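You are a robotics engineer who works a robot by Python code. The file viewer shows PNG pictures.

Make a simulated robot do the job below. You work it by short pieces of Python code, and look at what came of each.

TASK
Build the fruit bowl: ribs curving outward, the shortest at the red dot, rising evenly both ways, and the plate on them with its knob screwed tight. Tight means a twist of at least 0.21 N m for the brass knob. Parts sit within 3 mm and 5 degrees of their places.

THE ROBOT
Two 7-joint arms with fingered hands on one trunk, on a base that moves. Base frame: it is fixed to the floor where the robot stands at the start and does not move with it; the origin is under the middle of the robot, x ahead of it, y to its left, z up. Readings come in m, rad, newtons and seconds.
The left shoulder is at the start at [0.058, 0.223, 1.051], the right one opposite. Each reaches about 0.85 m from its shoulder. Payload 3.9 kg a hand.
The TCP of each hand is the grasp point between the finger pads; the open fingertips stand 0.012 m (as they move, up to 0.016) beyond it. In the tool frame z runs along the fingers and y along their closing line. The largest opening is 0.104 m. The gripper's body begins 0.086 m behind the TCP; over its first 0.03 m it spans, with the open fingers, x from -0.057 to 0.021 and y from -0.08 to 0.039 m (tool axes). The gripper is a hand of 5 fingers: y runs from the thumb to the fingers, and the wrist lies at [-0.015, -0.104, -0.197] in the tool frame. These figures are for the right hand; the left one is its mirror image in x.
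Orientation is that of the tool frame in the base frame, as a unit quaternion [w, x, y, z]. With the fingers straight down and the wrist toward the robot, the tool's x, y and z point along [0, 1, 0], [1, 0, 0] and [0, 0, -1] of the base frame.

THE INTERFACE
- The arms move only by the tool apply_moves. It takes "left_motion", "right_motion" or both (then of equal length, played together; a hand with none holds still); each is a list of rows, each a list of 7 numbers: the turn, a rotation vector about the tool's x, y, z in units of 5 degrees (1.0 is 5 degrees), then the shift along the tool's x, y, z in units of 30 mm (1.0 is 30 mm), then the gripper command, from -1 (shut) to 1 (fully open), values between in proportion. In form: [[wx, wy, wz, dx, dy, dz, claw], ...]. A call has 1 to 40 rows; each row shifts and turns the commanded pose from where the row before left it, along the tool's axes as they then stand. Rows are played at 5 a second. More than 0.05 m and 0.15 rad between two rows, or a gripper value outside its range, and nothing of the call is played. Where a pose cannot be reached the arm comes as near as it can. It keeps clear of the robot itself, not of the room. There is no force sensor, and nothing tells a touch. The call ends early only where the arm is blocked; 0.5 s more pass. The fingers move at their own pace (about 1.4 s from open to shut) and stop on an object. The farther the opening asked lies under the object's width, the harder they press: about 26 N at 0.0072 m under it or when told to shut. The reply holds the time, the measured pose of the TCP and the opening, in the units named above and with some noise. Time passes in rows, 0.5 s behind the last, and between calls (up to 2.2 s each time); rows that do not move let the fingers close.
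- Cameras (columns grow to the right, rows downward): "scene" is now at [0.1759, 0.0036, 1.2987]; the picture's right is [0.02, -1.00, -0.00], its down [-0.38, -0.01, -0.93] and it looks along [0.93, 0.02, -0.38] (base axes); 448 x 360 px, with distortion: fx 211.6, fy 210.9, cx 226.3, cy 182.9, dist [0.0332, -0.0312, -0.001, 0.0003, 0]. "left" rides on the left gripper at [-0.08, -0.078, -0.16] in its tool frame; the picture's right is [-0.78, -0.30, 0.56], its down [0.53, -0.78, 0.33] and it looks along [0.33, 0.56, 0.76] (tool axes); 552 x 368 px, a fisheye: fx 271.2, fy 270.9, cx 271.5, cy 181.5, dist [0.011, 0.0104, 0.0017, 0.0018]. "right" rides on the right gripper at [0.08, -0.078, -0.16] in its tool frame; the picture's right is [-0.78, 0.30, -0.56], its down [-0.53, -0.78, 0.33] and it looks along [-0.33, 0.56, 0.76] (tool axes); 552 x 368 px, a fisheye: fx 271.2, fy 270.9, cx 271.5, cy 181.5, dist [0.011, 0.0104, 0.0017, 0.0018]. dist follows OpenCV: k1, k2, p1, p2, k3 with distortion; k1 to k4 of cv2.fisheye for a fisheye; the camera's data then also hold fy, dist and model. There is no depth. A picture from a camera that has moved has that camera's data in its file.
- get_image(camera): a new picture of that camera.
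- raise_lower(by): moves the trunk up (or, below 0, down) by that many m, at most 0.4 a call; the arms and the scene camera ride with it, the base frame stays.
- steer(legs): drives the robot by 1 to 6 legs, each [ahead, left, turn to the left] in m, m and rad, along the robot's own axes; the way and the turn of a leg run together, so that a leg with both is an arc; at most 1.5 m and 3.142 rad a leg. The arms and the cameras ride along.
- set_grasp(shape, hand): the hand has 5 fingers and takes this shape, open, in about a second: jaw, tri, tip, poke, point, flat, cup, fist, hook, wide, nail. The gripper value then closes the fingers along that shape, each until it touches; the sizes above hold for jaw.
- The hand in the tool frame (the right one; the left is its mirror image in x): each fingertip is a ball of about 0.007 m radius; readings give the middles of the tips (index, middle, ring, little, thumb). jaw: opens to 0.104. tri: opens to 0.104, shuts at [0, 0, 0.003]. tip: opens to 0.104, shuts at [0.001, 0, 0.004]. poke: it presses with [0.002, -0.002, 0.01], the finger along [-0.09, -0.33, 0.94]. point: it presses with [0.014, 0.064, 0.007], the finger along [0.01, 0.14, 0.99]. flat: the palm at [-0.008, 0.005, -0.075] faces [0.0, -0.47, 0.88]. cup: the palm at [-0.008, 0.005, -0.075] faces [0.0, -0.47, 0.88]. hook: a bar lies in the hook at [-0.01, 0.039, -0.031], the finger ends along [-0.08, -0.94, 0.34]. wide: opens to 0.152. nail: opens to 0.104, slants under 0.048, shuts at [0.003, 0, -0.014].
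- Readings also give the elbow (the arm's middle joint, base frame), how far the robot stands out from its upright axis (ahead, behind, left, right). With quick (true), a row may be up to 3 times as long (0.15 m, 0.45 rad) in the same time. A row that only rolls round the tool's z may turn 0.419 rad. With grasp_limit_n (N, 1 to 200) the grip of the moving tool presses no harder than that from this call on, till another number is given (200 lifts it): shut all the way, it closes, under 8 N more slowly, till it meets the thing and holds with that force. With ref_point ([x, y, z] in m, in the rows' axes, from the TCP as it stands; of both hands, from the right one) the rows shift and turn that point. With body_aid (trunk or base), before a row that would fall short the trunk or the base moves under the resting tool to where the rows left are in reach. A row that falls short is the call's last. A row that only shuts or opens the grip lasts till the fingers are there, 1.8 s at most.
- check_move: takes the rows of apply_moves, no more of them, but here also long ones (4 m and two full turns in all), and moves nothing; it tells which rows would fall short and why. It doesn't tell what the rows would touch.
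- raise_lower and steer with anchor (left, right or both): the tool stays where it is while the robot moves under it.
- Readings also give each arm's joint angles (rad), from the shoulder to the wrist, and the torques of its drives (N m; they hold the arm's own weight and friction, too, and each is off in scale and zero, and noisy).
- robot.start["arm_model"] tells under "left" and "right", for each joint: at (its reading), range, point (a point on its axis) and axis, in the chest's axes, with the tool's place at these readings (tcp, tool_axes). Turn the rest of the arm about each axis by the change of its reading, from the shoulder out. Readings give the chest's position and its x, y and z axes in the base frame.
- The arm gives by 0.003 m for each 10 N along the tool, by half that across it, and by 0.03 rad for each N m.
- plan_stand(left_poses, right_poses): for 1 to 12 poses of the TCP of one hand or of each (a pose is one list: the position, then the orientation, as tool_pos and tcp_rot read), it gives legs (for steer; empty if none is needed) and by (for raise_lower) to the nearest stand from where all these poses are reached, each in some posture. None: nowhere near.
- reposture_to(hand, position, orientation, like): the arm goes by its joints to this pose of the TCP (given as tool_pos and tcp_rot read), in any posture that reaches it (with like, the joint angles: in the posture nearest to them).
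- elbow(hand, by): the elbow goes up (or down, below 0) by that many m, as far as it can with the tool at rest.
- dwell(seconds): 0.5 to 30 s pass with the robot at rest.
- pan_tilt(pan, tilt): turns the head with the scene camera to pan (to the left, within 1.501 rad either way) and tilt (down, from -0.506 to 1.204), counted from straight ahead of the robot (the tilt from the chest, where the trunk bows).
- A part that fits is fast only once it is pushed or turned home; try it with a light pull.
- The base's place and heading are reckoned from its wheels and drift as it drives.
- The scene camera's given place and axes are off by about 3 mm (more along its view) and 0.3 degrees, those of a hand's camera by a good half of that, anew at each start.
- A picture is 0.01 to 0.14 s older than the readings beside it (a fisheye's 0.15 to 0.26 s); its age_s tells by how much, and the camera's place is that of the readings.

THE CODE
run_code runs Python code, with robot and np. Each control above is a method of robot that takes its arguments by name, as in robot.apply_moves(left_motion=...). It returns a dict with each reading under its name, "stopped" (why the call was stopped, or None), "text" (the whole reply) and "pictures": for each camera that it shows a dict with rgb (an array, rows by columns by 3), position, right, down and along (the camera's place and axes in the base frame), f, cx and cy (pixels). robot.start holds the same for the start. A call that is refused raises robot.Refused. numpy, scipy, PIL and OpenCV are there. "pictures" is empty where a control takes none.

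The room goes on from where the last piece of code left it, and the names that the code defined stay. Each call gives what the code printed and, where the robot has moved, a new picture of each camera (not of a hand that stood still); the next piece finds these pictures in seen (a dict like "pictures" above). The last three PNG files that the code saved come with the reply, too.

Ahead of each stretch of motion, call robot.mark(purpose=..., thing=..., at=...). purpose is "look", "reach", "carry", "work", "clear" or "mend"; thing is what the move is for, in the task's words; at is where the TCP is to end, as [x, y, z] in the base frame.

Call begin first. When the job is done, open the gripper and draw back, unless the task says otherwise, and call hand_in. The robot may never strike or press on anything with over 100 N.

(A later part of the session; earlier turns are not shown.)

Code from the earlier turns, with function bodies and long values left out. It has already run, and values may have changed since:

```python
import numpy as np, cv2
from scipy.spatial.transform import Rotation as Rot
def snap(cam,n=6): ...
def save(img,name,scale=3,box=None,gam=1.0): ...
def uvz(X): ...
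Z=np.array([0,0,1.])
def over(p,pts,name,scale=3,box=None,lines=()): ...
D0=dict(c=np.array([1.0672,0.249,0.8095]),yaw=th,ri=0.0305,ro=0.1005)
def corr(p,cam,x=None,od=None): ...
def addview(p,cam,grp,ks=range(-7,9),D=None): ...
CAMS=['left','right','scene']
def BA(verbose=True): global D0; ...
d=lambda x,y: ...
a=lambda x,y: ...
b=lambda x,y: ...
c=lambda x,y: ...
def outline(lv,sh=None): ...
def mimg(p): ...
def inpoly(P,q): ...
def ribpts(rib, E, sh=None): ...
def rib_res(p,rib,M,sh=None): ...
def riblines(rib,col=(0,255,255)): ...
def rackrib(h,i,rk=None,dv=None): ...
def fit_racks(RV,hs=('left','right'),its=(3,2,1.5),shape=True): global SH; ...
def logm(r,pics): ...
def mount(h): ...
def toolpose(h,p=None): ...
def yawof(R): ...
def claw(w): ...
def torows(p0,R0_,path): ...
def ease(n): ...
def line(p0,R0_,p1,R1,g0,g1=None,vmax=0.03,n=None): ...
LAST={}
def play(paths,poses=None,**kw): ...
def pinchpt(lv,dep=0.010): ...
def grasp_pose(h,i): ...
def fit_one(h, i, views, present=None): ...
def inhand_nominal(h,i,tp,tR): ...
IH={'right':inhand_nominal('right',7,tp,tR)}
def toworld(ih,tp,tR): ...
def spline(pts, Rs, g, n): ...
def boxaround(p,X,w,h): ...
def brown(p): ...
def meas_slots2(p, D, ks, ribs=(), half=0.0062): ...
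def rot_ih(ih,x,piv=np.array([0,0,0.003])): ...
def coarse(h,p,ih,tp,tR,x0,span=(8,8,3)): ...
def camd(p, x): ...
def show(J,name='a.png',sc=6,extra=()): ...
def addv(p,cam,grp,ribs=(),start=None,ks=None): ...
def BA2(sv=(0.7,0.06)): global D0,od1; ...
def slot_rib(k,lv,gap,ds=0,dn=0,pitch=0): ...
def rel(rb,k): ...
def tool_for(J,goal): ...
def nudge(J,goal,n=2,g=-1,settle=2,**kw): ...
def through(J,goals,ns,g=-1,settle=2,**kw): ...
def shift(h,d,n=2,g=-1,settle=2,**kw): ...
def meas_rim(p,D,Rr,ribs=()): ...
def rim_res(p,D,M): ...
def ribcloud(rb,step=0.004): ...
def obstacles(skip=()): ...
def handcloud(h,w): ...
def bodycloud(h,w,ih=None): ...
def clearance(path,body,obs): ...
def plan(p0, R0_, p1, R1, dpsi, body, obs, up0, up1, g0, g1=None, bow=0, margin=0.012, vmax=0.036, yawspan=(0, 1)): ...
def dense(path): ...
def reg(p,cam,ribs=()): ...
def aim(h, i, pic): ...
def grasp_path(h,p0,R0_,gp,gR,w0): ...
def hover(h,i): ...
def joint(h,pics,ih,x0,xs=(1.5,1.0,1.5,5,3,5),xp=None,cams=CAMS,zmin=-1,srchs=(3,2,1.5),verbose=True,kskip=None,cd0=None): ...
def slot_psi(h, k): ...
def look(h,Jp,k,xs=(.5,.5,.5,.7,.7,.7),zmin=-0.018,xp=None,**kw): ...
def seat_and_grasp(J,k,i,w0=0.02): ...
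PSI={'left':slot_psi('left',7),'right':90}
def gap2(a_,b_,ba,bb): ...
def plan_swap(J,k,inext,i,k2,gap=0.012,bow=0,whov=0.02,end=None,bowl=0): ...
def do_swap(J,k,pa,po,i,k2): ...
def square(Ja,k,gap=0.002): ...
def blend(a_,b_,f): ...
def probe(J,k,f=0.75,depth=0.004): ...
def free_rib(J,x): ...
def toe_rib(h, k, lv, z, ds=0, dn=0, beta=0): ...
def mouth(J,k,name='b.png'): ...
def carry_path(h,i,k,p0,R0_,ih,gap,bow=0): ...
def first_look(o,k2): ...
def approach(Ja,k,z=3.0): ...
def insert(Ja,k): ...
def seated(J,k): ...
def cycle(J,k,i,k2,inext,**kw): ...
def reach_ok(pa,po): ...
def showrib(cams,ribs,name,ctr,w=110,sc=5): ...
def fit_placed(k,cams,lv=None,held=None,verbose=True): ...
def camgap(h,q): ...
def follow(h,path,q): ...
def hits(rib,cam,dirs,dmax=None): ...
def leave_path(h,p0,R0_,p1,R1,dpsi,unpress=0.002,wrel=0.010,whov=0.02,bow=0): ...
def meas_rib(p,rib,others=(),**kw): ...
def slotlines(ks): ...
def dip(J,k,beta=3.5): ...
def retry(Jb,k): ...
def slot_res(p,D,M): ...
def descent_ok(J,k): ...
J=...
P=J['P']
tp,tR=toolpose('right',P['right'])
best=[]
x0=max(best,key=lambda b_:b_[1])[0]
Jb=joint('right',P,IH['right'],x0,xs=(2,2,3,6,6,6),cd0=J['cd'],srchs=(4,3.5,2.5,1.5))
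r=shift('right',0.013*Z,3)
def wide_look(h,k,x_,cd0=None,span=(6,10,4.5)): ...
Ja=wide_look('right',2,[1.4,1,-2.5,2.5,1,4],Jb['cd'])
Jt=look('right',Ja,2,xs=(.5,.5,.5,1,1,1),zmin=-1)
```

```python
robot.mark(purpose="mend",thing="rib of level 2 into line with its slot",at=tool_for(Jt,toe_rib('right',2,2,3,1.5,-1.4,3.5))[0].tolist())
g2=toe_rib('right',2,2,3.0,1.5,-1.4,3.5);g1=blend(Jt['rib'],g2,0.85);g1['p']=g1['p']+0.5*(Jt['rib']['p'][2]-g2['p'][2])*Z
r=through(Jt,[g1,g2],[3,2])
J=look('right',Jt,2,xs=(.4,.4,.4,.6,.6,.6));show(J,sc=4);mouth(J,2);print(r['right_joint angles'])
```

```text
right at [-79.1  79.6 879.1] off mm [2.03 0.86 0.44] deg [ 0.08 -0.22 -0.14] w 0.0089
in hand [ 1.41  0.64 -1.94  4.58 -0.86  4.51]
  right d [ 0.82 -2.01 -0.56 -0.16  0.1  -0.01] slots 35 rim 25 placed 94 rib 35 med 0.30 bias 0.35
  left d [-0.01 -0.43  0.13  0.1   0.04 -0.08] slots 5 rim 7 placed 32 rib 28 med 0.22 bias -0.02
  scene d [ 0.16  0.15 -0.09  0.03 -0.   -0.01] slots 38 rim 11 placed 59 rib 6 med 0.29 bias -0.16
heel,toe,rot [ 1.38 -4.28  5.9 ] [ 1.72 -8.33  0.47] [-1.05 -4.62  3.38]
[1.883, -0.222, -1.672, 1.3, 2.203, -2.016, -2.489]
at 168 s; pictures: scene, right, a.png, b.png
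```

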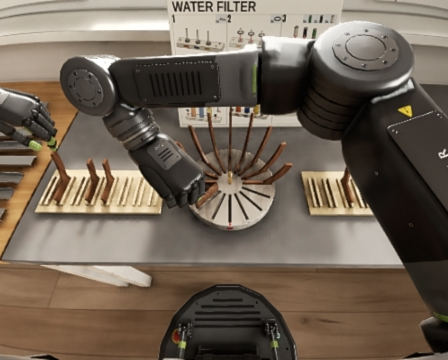

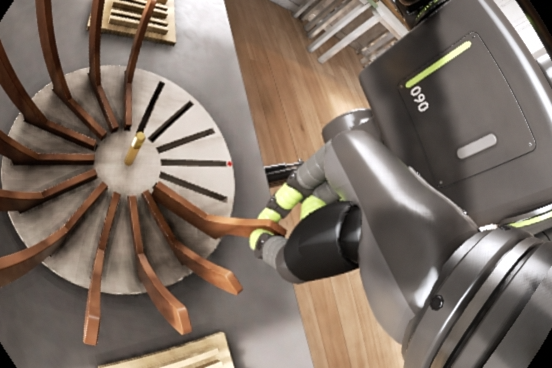

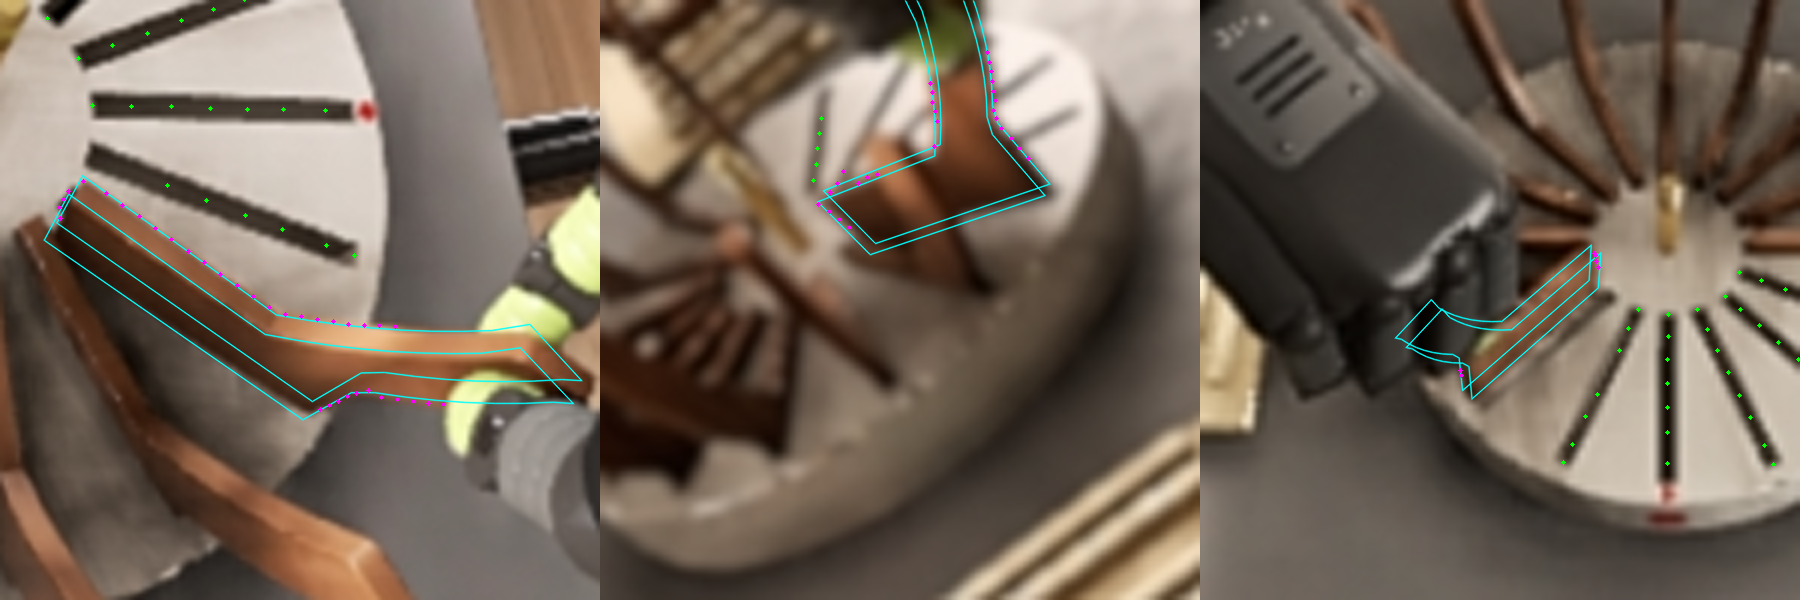

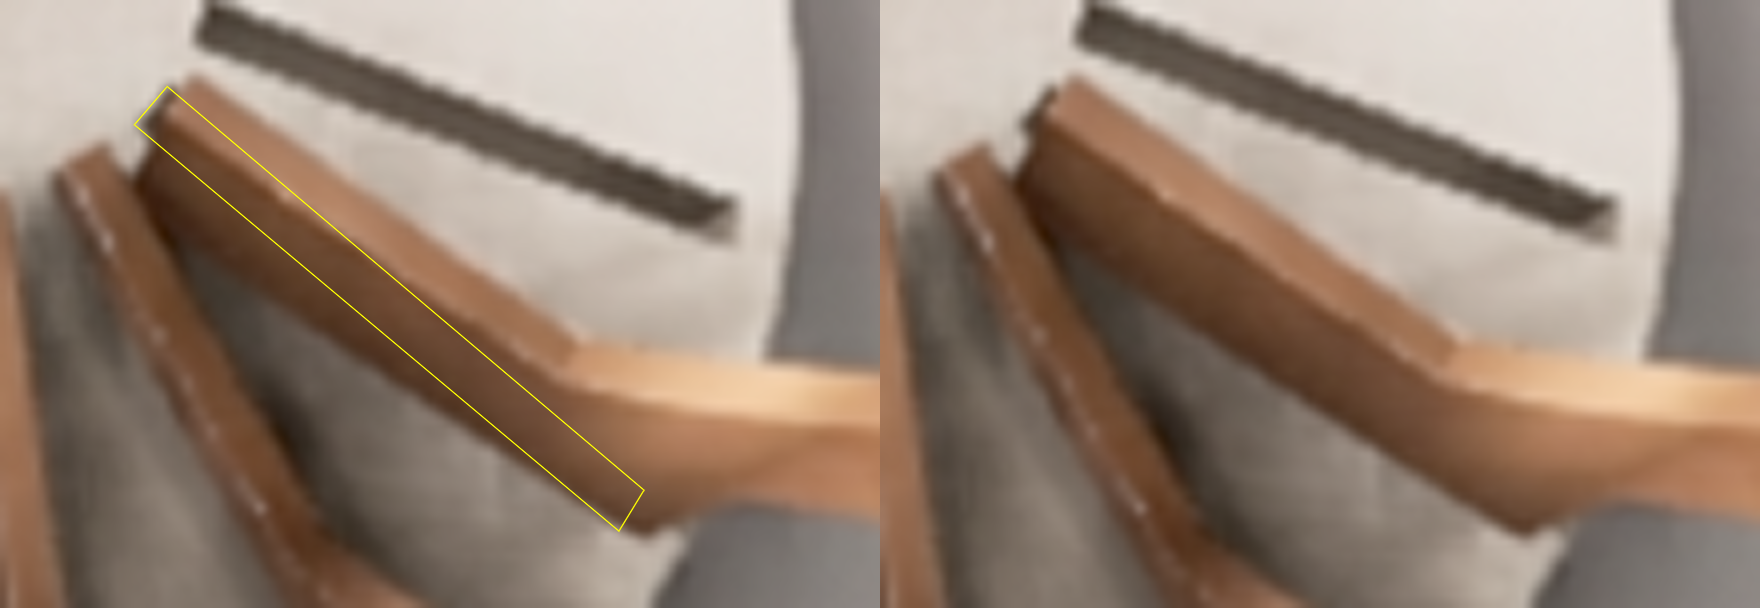

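```python
Jw=wide_look('right',2,J['x'],cd0=None);mouth(Jw,2)
print(LAST['r']['right_fingertips'],LAST['r']['right_width'],LAST['r']['right_joint torques'])
```

```text
coarse [ 1.4148  0.6356 -1.9417  3.5775 -2.3632  3.5129] 0.97
in hand [ 0.62  1.23 -1.54  3.11 -1.01  3.2 ]
  right d [ 0.96 -1.8  -0.09 -0.11  0.08 -0.03] slots 37 rim 25 placed 93 rib 51 med 0.10 bias 0.11
  left d [-0.56  0.58  0.45  0.07  0.04  0.04] slots 5 rim 7 placed 34 rib 39 med 0.26 bias -0.15
  scene d [ 0.13  0.09 -0.24  0.01 -0.01  0.01] slots 38 rim 11 placed 59 rib 27 med 0.13 bias -0.20
heel,toe,rot [ 2.2  -2.51  6.09] [ 2.66 -8.07  0.47] [ 0.34 -4.74  4.72]
[[0.0008, 0.0083, 0.0027], [-0.0075, -0.0016, -0.0589], [-0.0247, -0.0057, -0.0654], [-0.0376, -0.0054, -0.0702], [0.0003, -0.0083, 0.0017]] 0.0089 [13.69, 2.02, 6.06, -0.41, 0.08, -0.52, 0.03]
at 168 s; pictures: a.png, b.png
```

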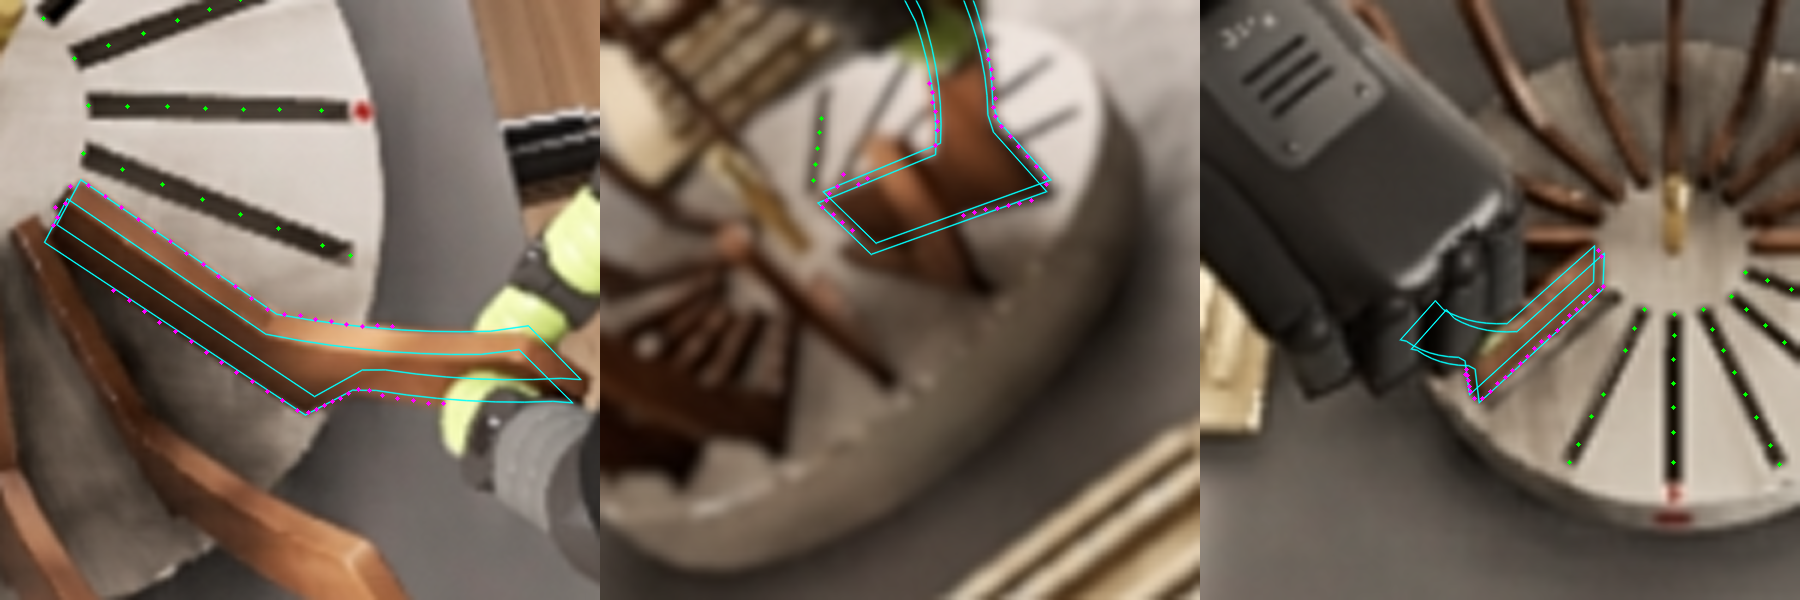

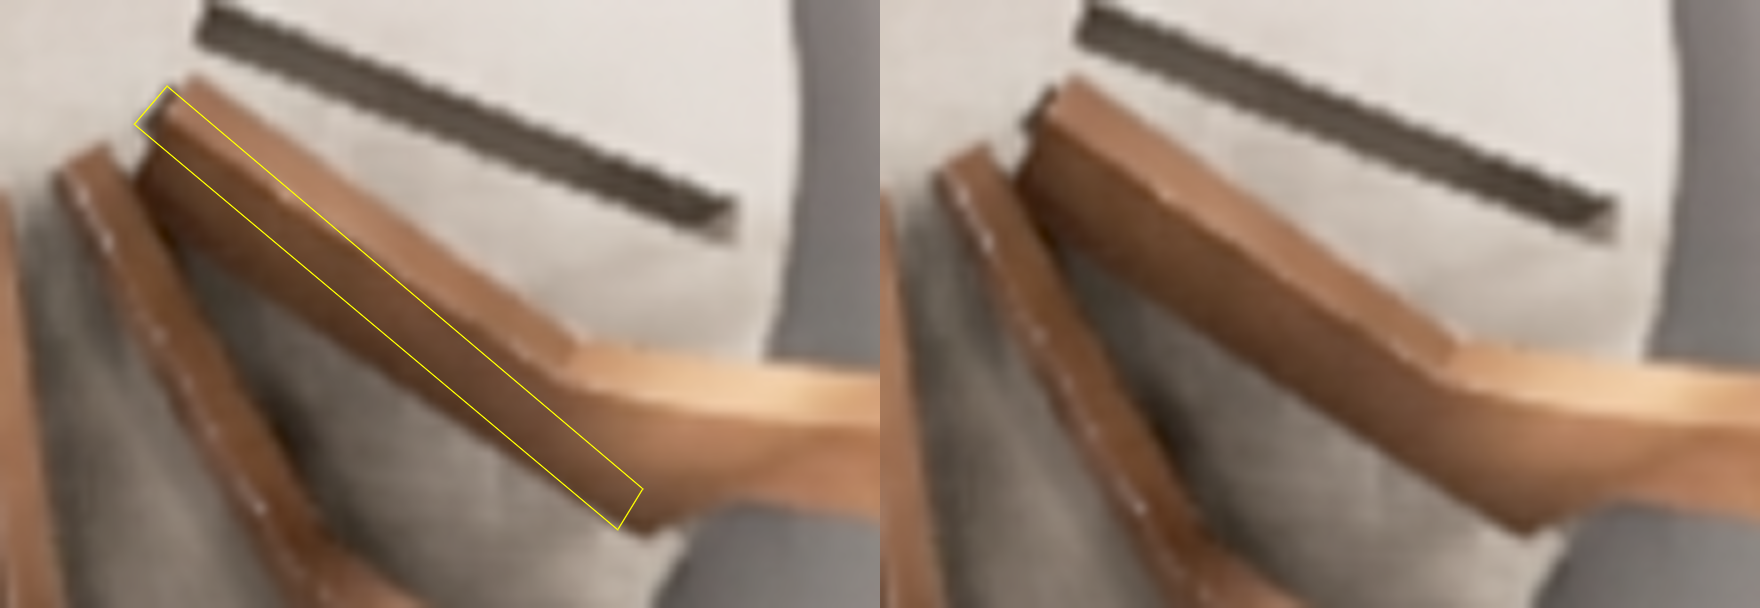

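```python
g2=toe_rib('right',2,2,3.5,1.5,-0.5,3.5)
robot.mark(purpose="mend",thing="rib of level 2 into line with its slot",at=tool_for(Jw,g2)[0].tolist())
r=through(Jw,[g2],[3],settle=3,grasp_limit_n=22)
J=wide_look('right',2,Jw['x'],cd0=Jw['cd']);mouth(J,2);print(r['right_joint angles'],r['right_fingertips'][0],r['right_fingertips'][4])
```

```text
right at [-80.6  79.9 880.5] off mm [-0.15  0.98  0.04] deg [0.09 0.12 0.08] w 0.0075
coarse [ 0.6155  1.2339 -1.5412  5.1098 -2.5071 -0.7994] 0.96
in hand [ 0.39  1.08 -1.09  4.04 -1.51 -1.14]
  right d [ 1.08 -1.71 -0.69  0.03 -0.    0.07] slots 37 rim 23 placed 87 rib 54 med 0.16 bias 0.15
  left d [-1.07  0.57  0.49  0.05  0.01  0.07] slots 6 rim 7 placed 34 rib 39 med 0.23 bias -0.13
  scene d [-0.09  0.08 -0.   -0.02 -0.01  0.02] slots 37 rim 10 placed 61 rib 26 med 0.22 bias -0.22
heel,toe,rot [ 3.34 -2.95  6.7 ] [ 3.74 -8.32  1.59] [-1.13 -4.37  4.5 ]
[1.909, -0.213, -1.691, 1.304, 2.251, -1.977, -2.421] [-0.0001, 0.0075, 0.0017] [0.0, -0.0071, 0.0018]
at 169 s; pictures: scene, right, a.png, b.png
```

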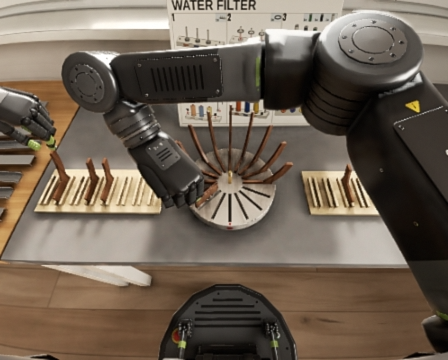

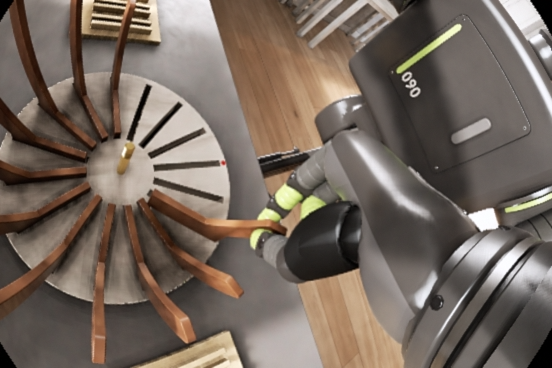

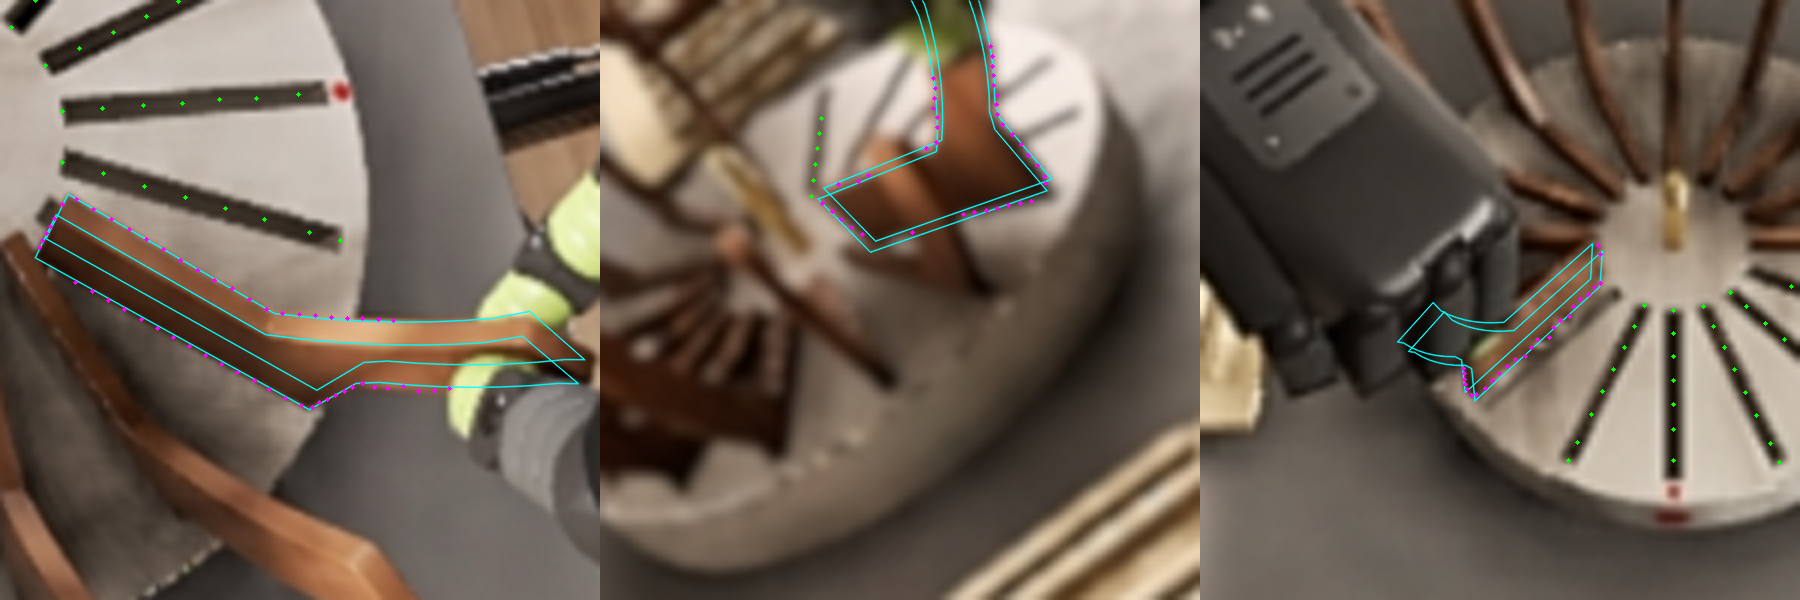

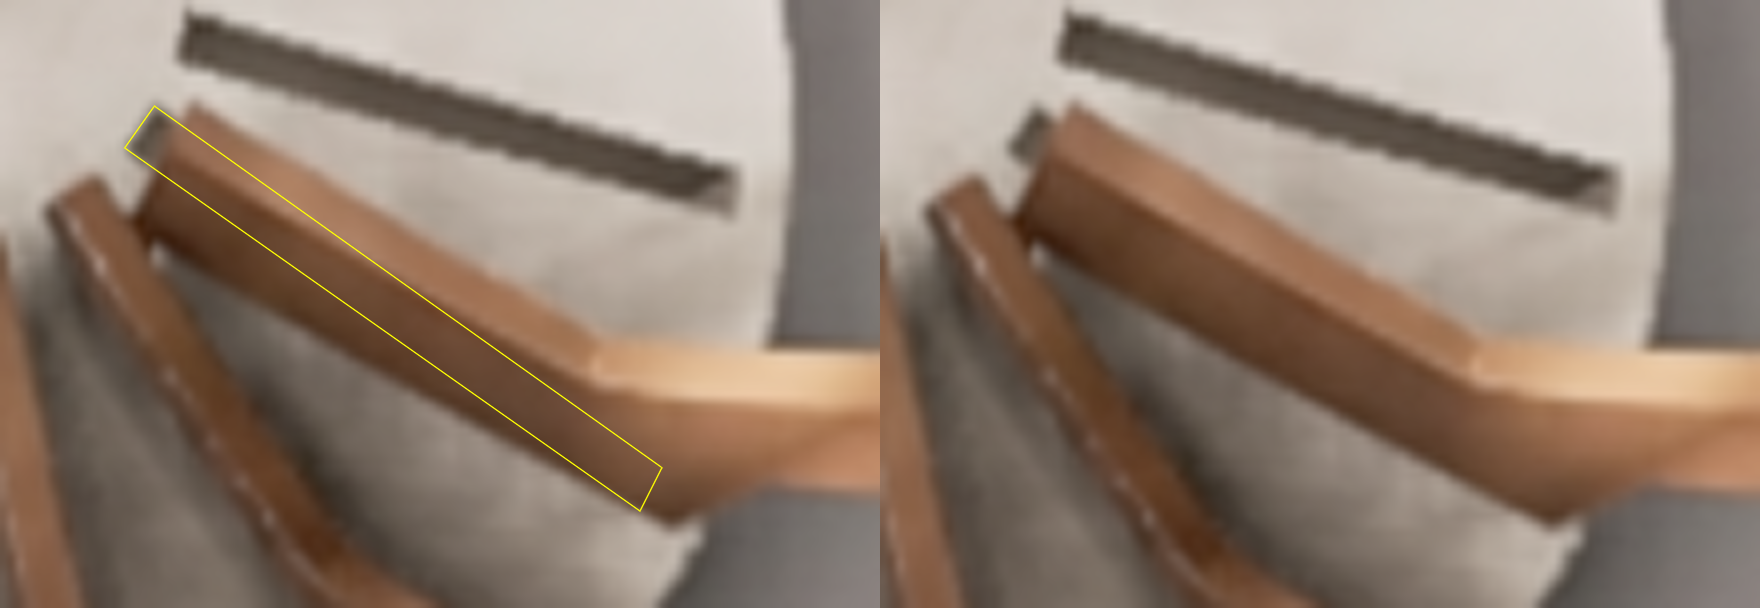

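```python
g2=toe_rib('right',2,2,3.2,1.5,0.3,3.5)
robot.mark(purpose="mend",thing="rib of level 2 into line with its slot",at=tool_for(J,g2)[0].tolist())
r=through(J,[g2],[3],settle=2)
J1=wide_look('right',2,J['x'],cd0=J['cd']);mouth(J1,2);print(r['right_joint angles'],r['right_fingertips'][0],r['right_fingertips'][4])
```

```text
right at [-80.4  77.1 880.8] off mm [ 0.36 -1.21 -0.23] deg [-0.12 -0.14 -0.  ] w 0.0075
coarse [ 0.3889  1.0822 -1.0893  4.5363 -3.0117 -2.1426] 0.96
in hand [ 0.21  1.34 -1.54  4.23 -1.18 -2.49]
  right d [ 1.08 -0.5  -0.13  0.03  0.06 -0.  ] slots 34 rim 22 placed 90 rib 54 med 0.18 bias 0.22
  left d [-0.37  0.85 -0.19 -0.07 -0.06 -0.13] slots 4 rim 7 placed 34 rib 41 med 0.40 bias -0.20
  scene d [-0.09  0.09  0.15  0.01  0.01 -0.03] slots 34 rim 10 placed 60 rib 31 med 0.15 bias -0.04
heel,toe,rot [ 0.78 -0.37  8.27] [ 0.89 -1.88  4.64] [-0.17 -3.07  1.28]
[1.904, -0.209, -1.695, 1.285, 2.283, -1.976, -2.353] [-0.0001, 0.0075, 0.0017] [0.0, -0.0071, 0.0018]
at 170 s; pictures: scene, right, a.png, b.png
```

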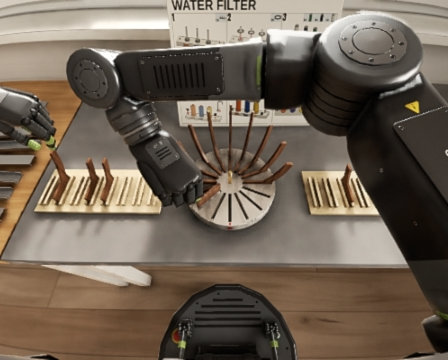

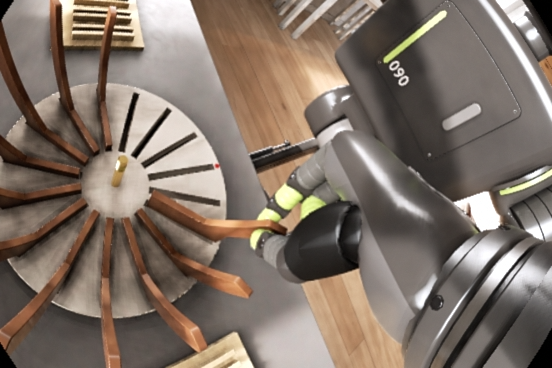

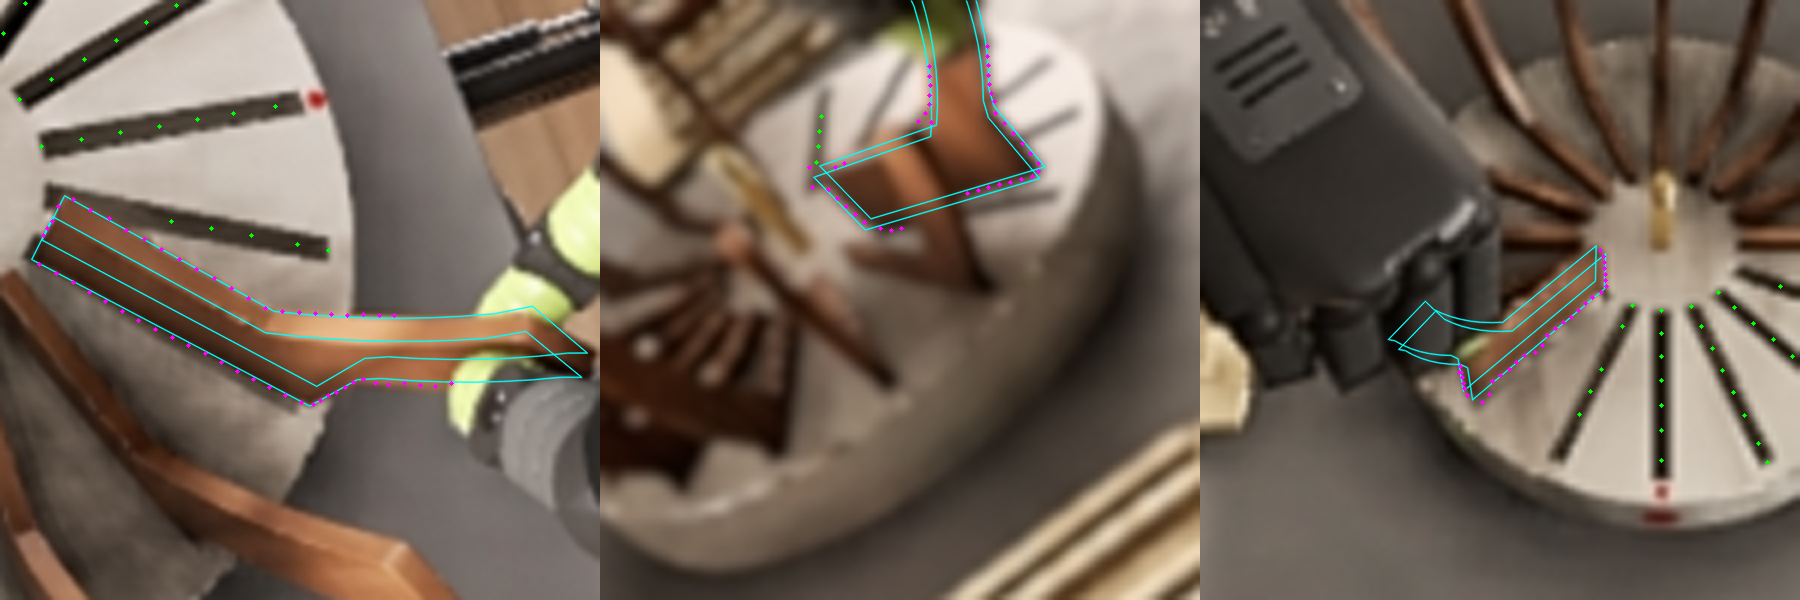

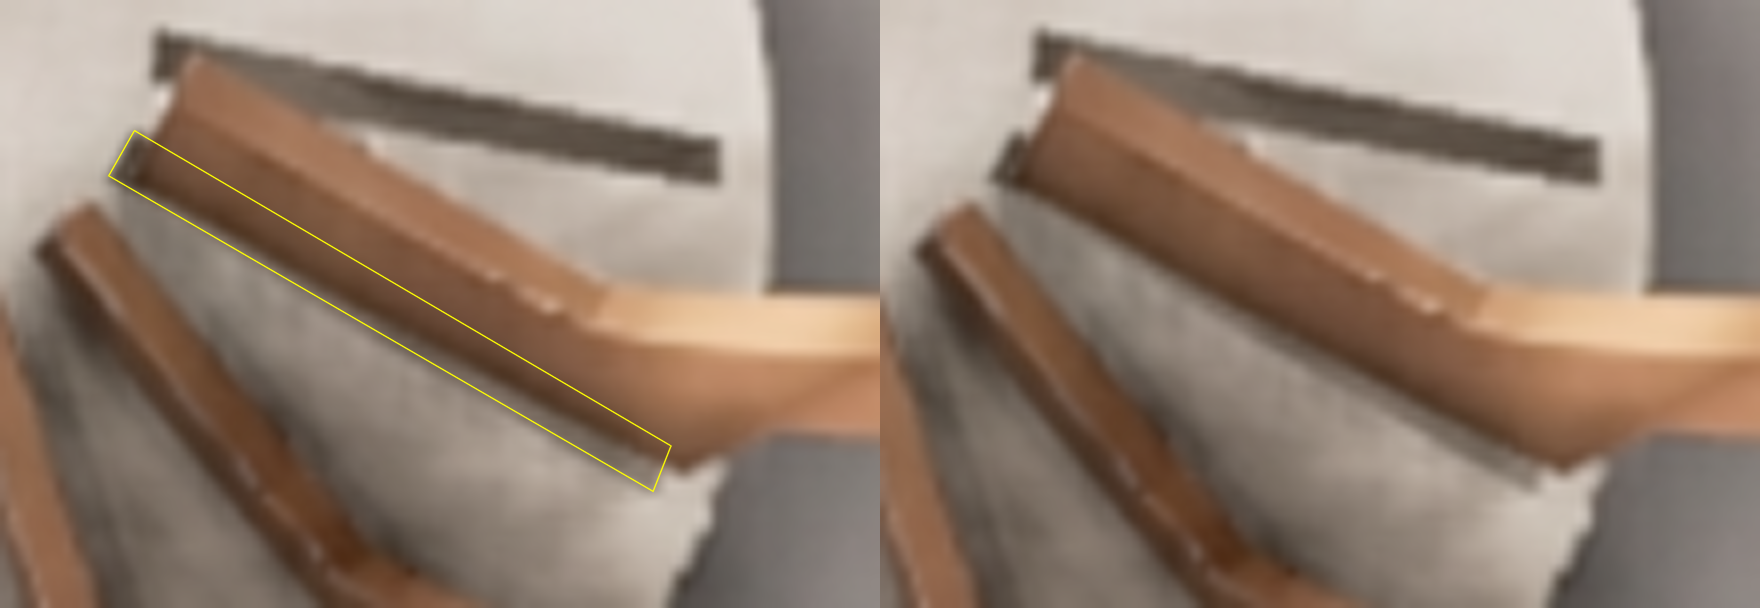

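```python
J=look('right',J1,2,xs=(.6,.6,.6,1,1,1));he,to,ro=rel(J['rib'],2)
if J['med']['right']<0.25 and abs(to[1]+1.9)<1.2:
    J=dip(J,2);mouth(J,2)
else: show(J,sc=4)
```

```text
in hand [ 0.75  1.28 -1.36  4.48 -1.91 -1.93]
  right d [ 1.07 -0.56 -0.32  0.    0.09 -0.01] slots 34 rim 22 placed 89 rib 35 med 0.18 bias 0.21
  left d [-0.61  0.66  0.24 -0.   -0.03 -0.06] slots 4 rim 6 placed 36 rib 26 med 0.25 bias -0.04
  scene d [-0.06  0.05  0.03  0.01 -0.   -0.02] slots 35 rim 10 placed 58 rib 9 med 0.17 bias -0.10
heel,toe,rot [ 0.98 -0.53  7.76] [ 1.13 -1.35  3.3 ] [-0.39 -3.76  0.68]
right at [-81.1  77.2 866.2] off mm [ 0.81 -1.11 -0.93] deg [-0.21 -0.25 -0.03] w 0.0075
heel,toe,rot [-0.7   0.28 -4.97] [-0.69 -0.62 -5.33] [-0.7  -0.31  0.76]
in hand [ 0.55  1.31 -2.12  5.17 -1.31 -2.52] change [-0.2  0.  -0.8  0.7  0.6 -0.6] [12.36, 1.76, 5.4, -0.54, 0.24, -0.79, -0.08] {'right': (34, 0.2), 'left': (24, 0.27), 'scene': (14, 0.36)}
at 172 s; pictures: scene, right, b.png
```

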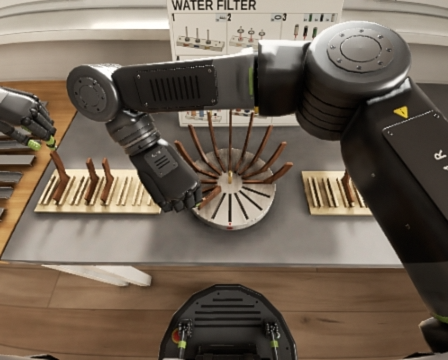

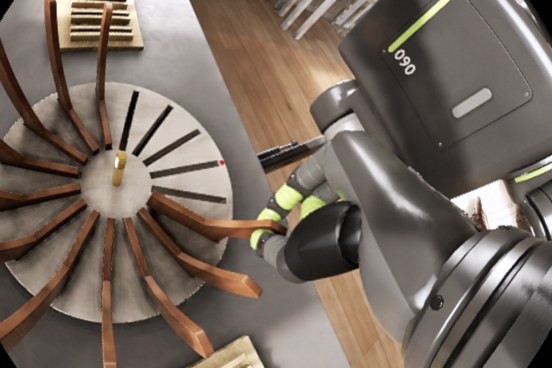

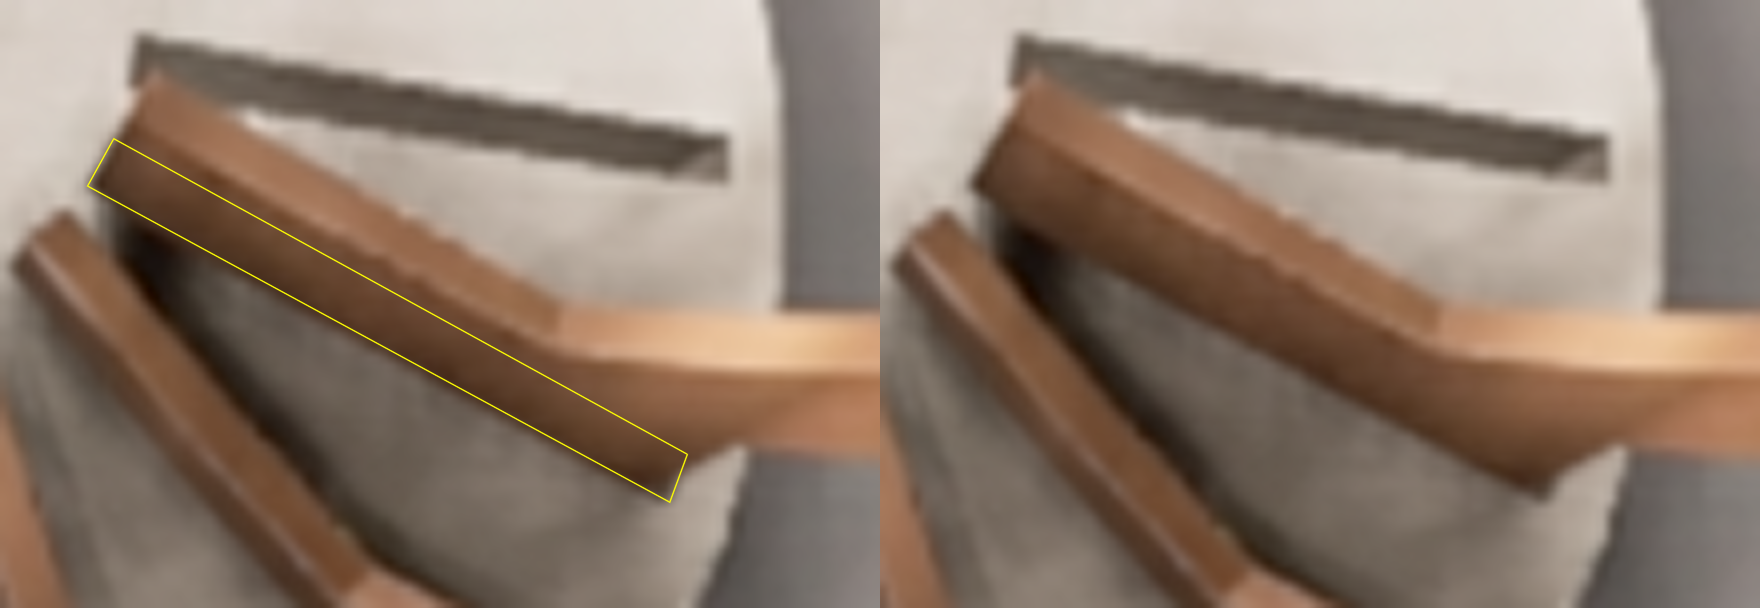

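```python
PSI['right']=yawof(toolpose('right')[1])%360;print(PSI)
out=cycle(J,2,6,-3,6)
if out: print(reach_ok(*out[1:]));show(out[0],sc=4)
```

```text
{'left': -90, 'right': np.float64(222.89755603070705)}
aim left 6 [ 0.57 -1.55  0.35] 43 med 0.16
right at [-82.3  81.2 855.4] off mm [-1.36  2.36  3.27] deg [0.1  0.06 0.24] w 0.0068
left at [ 34.3 392.5 863.6] off mm [-0.58 -3.33  1.65] deg [-0.03  0.08  0.03] w 0.0029
heel,toe,rot [ -0.21  -0.93 -17.23] [ -0.19  -0.22 -15.91] [ 0.76  1.11 -0.61]
in hand [ 0.12  0.75 -1.88  4.33 -0.21 -1.78] torques [12.3, 1.42, 5.03, -0.35, 0.06, -0.51, -0.07]
tips left [-0.0049, 0.0069, 0.0043] [-0.0003, -0.0097, 0.0036] 0.0029
leave rows 25 clear mm -0.7 own 3.4
carry rows 20 top 0.978 clear mm 8.8
delay 3 hands apart mm 127
every row is in reach
True
at 176 s; pictures: scene, right, left, a.png
```

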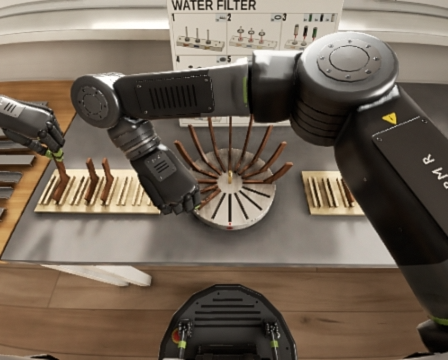

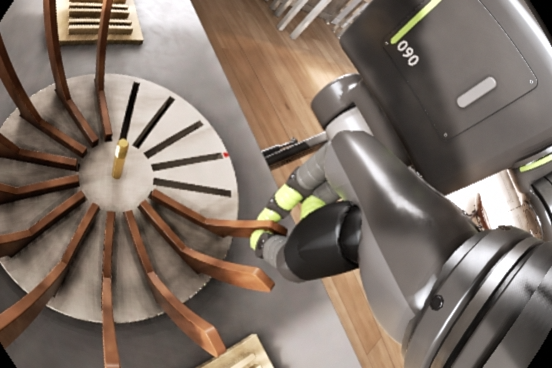

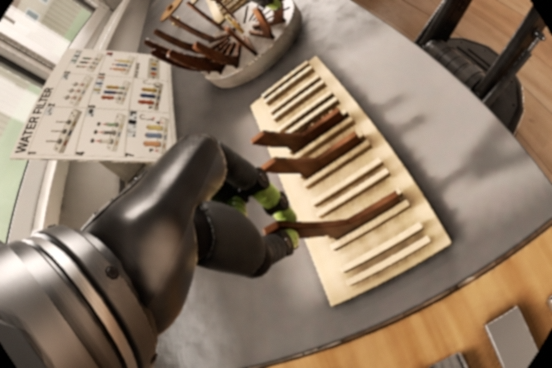

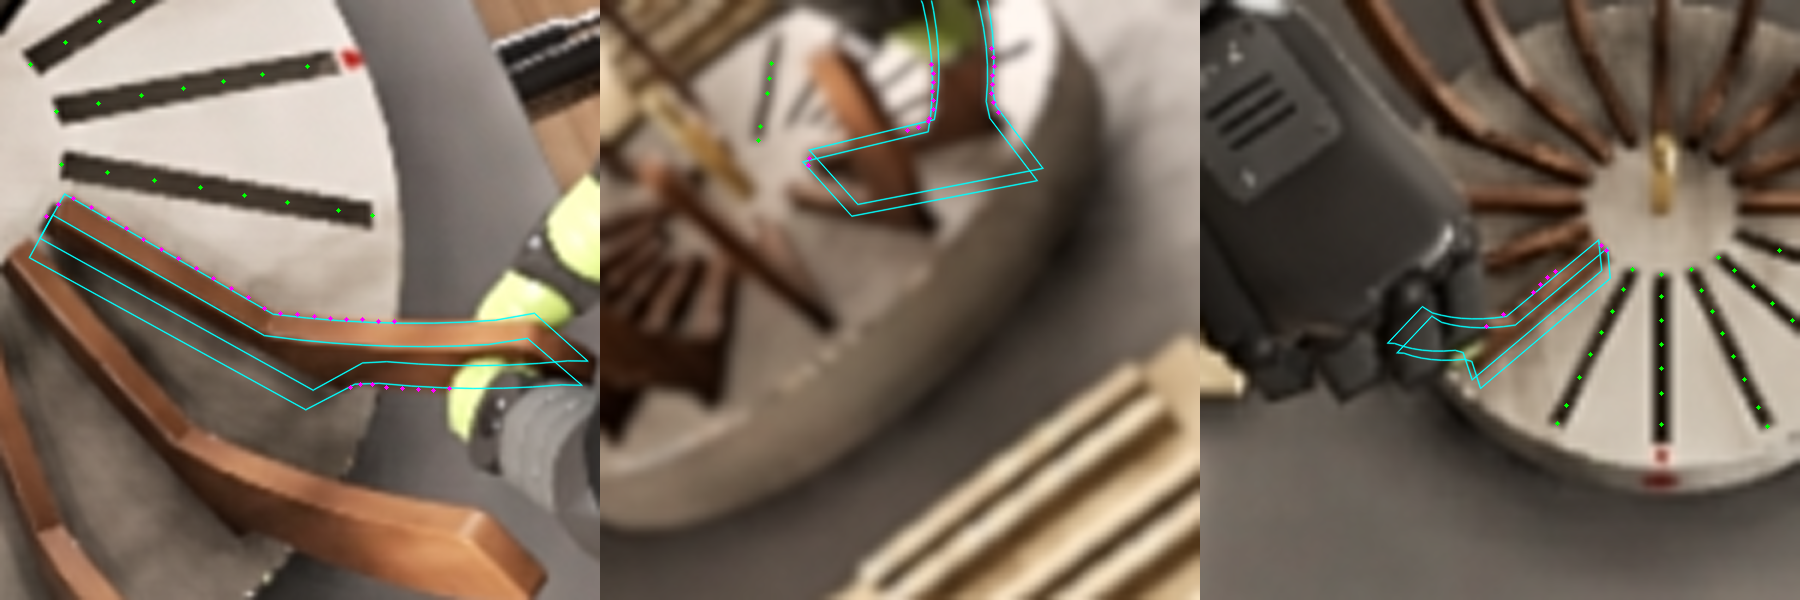

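```python
J,pa,po=out
obs=obstacles([2]);print(np.round(clearance(pa['right'][:8],bodycloud('right',0.014),obs)*1e3,1),np.round(clearance(pa['right'][:8],bodycloud('right',0.007),obs)*1e3,1))
print([np.round(uvz(p)*1e3,1) for p,_,_ in pa['right'][:6]],[round(g,3) for _,_,g in pa['right'][:8]])
pl=snap('left',3);pr=snap('right',3)
save(pl['rgb'],'a.png',7,(215,165,415,285),0.7);save(pr['rgb'],'b.png',7,(180,180,340,310),0.7)
```

```text
[-0.7 -0.7 -0.7  3.  14.4 34.4 58.1 55.9] [ 2.2  2.2  2.2  6.1 17.4 37.2 60.1 58.2]
[array([-82.3,  81.2, 857.4]), array([-82.3,  81.2, 857.4]), array([-82.3,  81.2, 857.4]), array([-82.2,  81.1, 866.9]), array([-81.7,  78.6, 889.7]), array([-76.5,  55. , 905.6])] [-0.808, -0.808, -0.808, np.float64(-0.808), np.float64(-0.808), np.float64(-0.808), np.float64(-0.808), np.float64(-0.808)]
at 176 s; pictures: a.png, b.png
```

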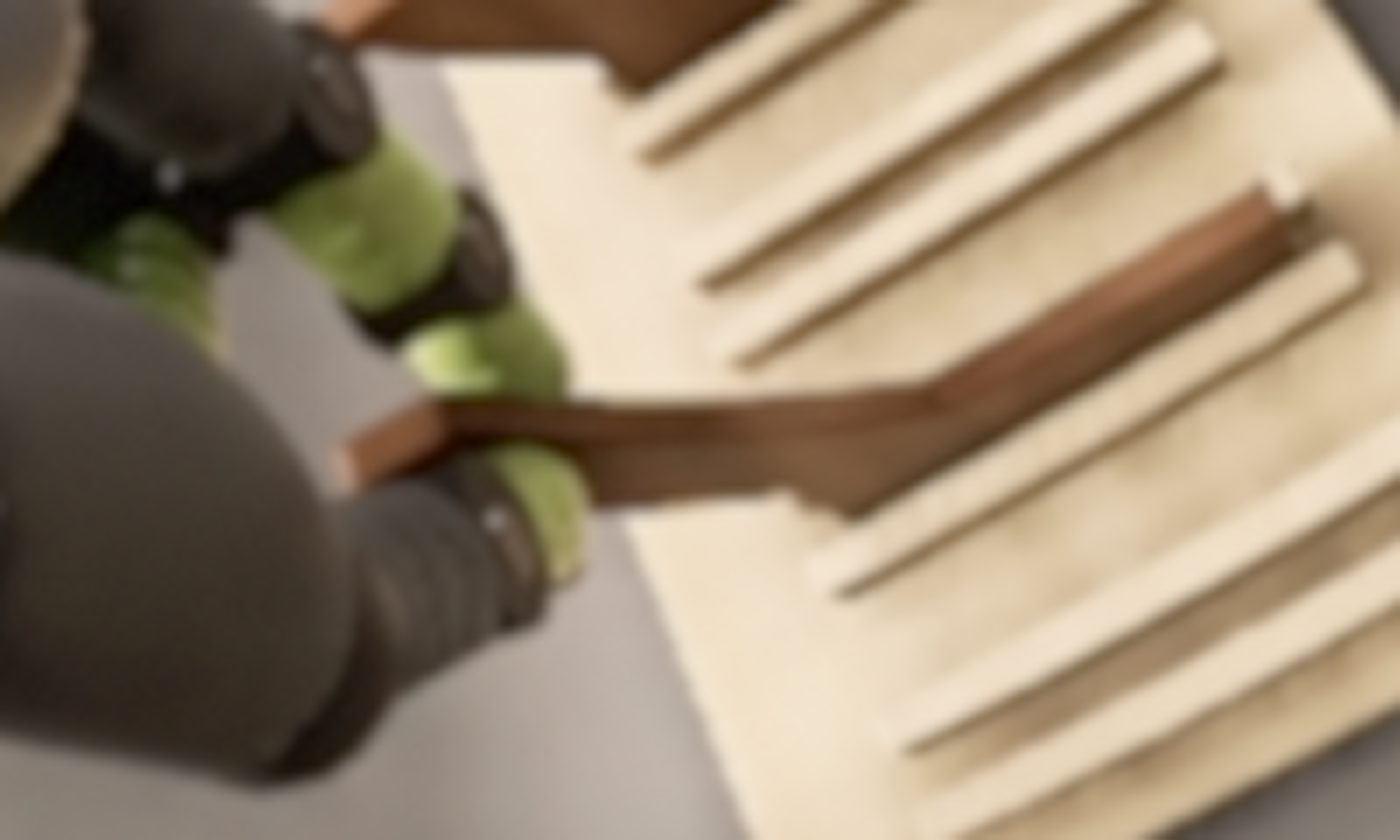

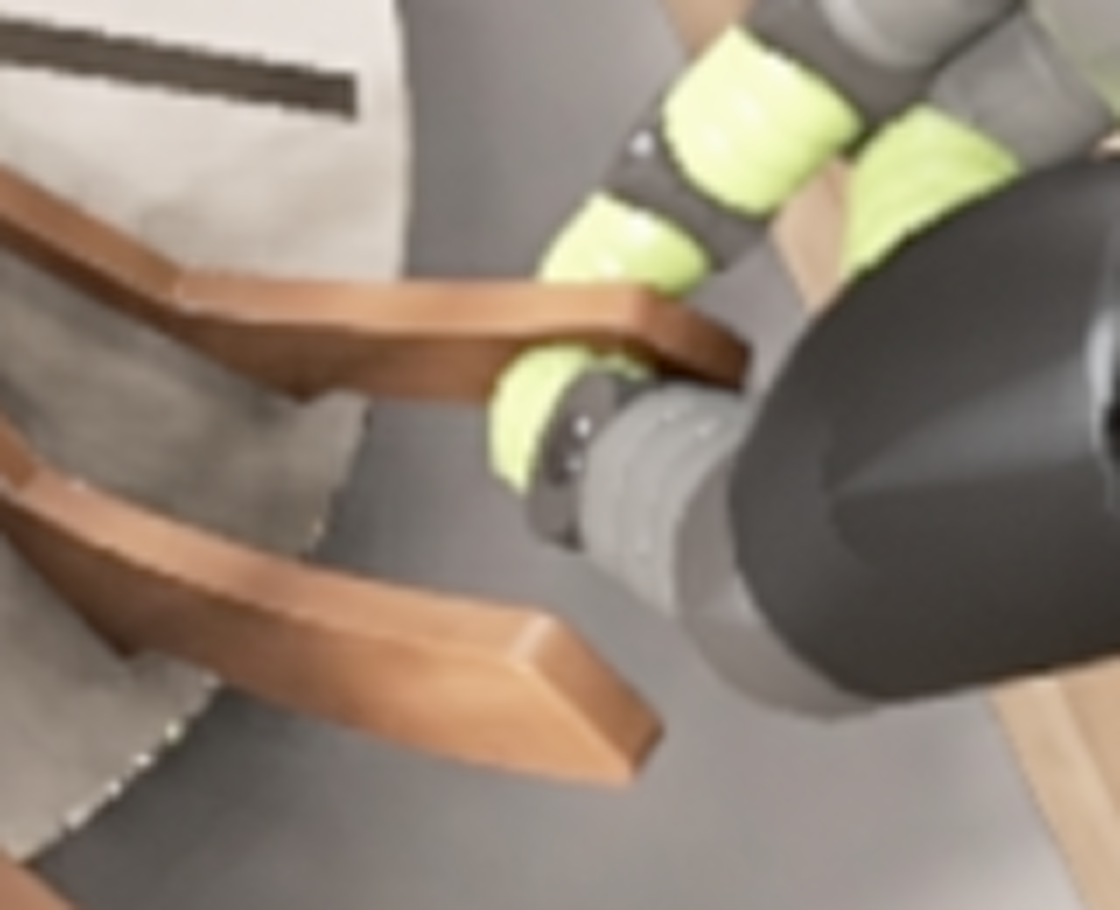

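```python
Ja=do_swap(out[0],2,out[1],out[2],6,-3);print(descent_ok(Ja,-3))
```

```text
right at [  26.  -421.8  884.4] off mm [-1.19 -0.61 -1.35] deg [0.24 0.16 0.08] w 0.0211
left at [ -50.3 -104.3  897.2] off mm [-3.75  1.74 -3.81] deg [ 0.22  0.11 -0.49] w 0.0033
elbows [-0.0507  0.1341  1.0921] [-0.2645 -0.5371  1.0756] [1.873, -0.211, -1.641, 1.075, 2.358, -1.922, -2.112]
coarse [-0.3 -0.4 -2.5  2.2  0.8  2. ] 0.95
in hand [-1.46  0.06 -1.16  5.34  1.94 -2.03]
  left d [-0.7  -2.35  0.36 -0.04  0.08  0.07] slots 26 rim 26 placed 85 rib 56 med 0.10 bias 0.26
  right d [-1.23 -1.54 -0.37  0.01 -0.04 -0.1 ] slots 7 rim 1 placed 32 rib 32 med 0.07 bias 0.02
  scene d [-0.07 -0.13  0.09  0.   -0.01  0.01] slots 27 rim 11 placed 65 rib 30 med 0.23 bias 0.00
heel,toe,rot [ 3.44 -3.04 13.36] [ 3.96 -9.69  8.19] [ 1.29 -4.3   5.68]
placed 2 shift [-0.1 -0.  -8.8] turn [-0.  -1.5  0. ] [0, 1, 5] med 0.05
every row is in reach [15.5 10.4  5.1]
True
at 183 s; pictures: scene, right, left, a.png
```

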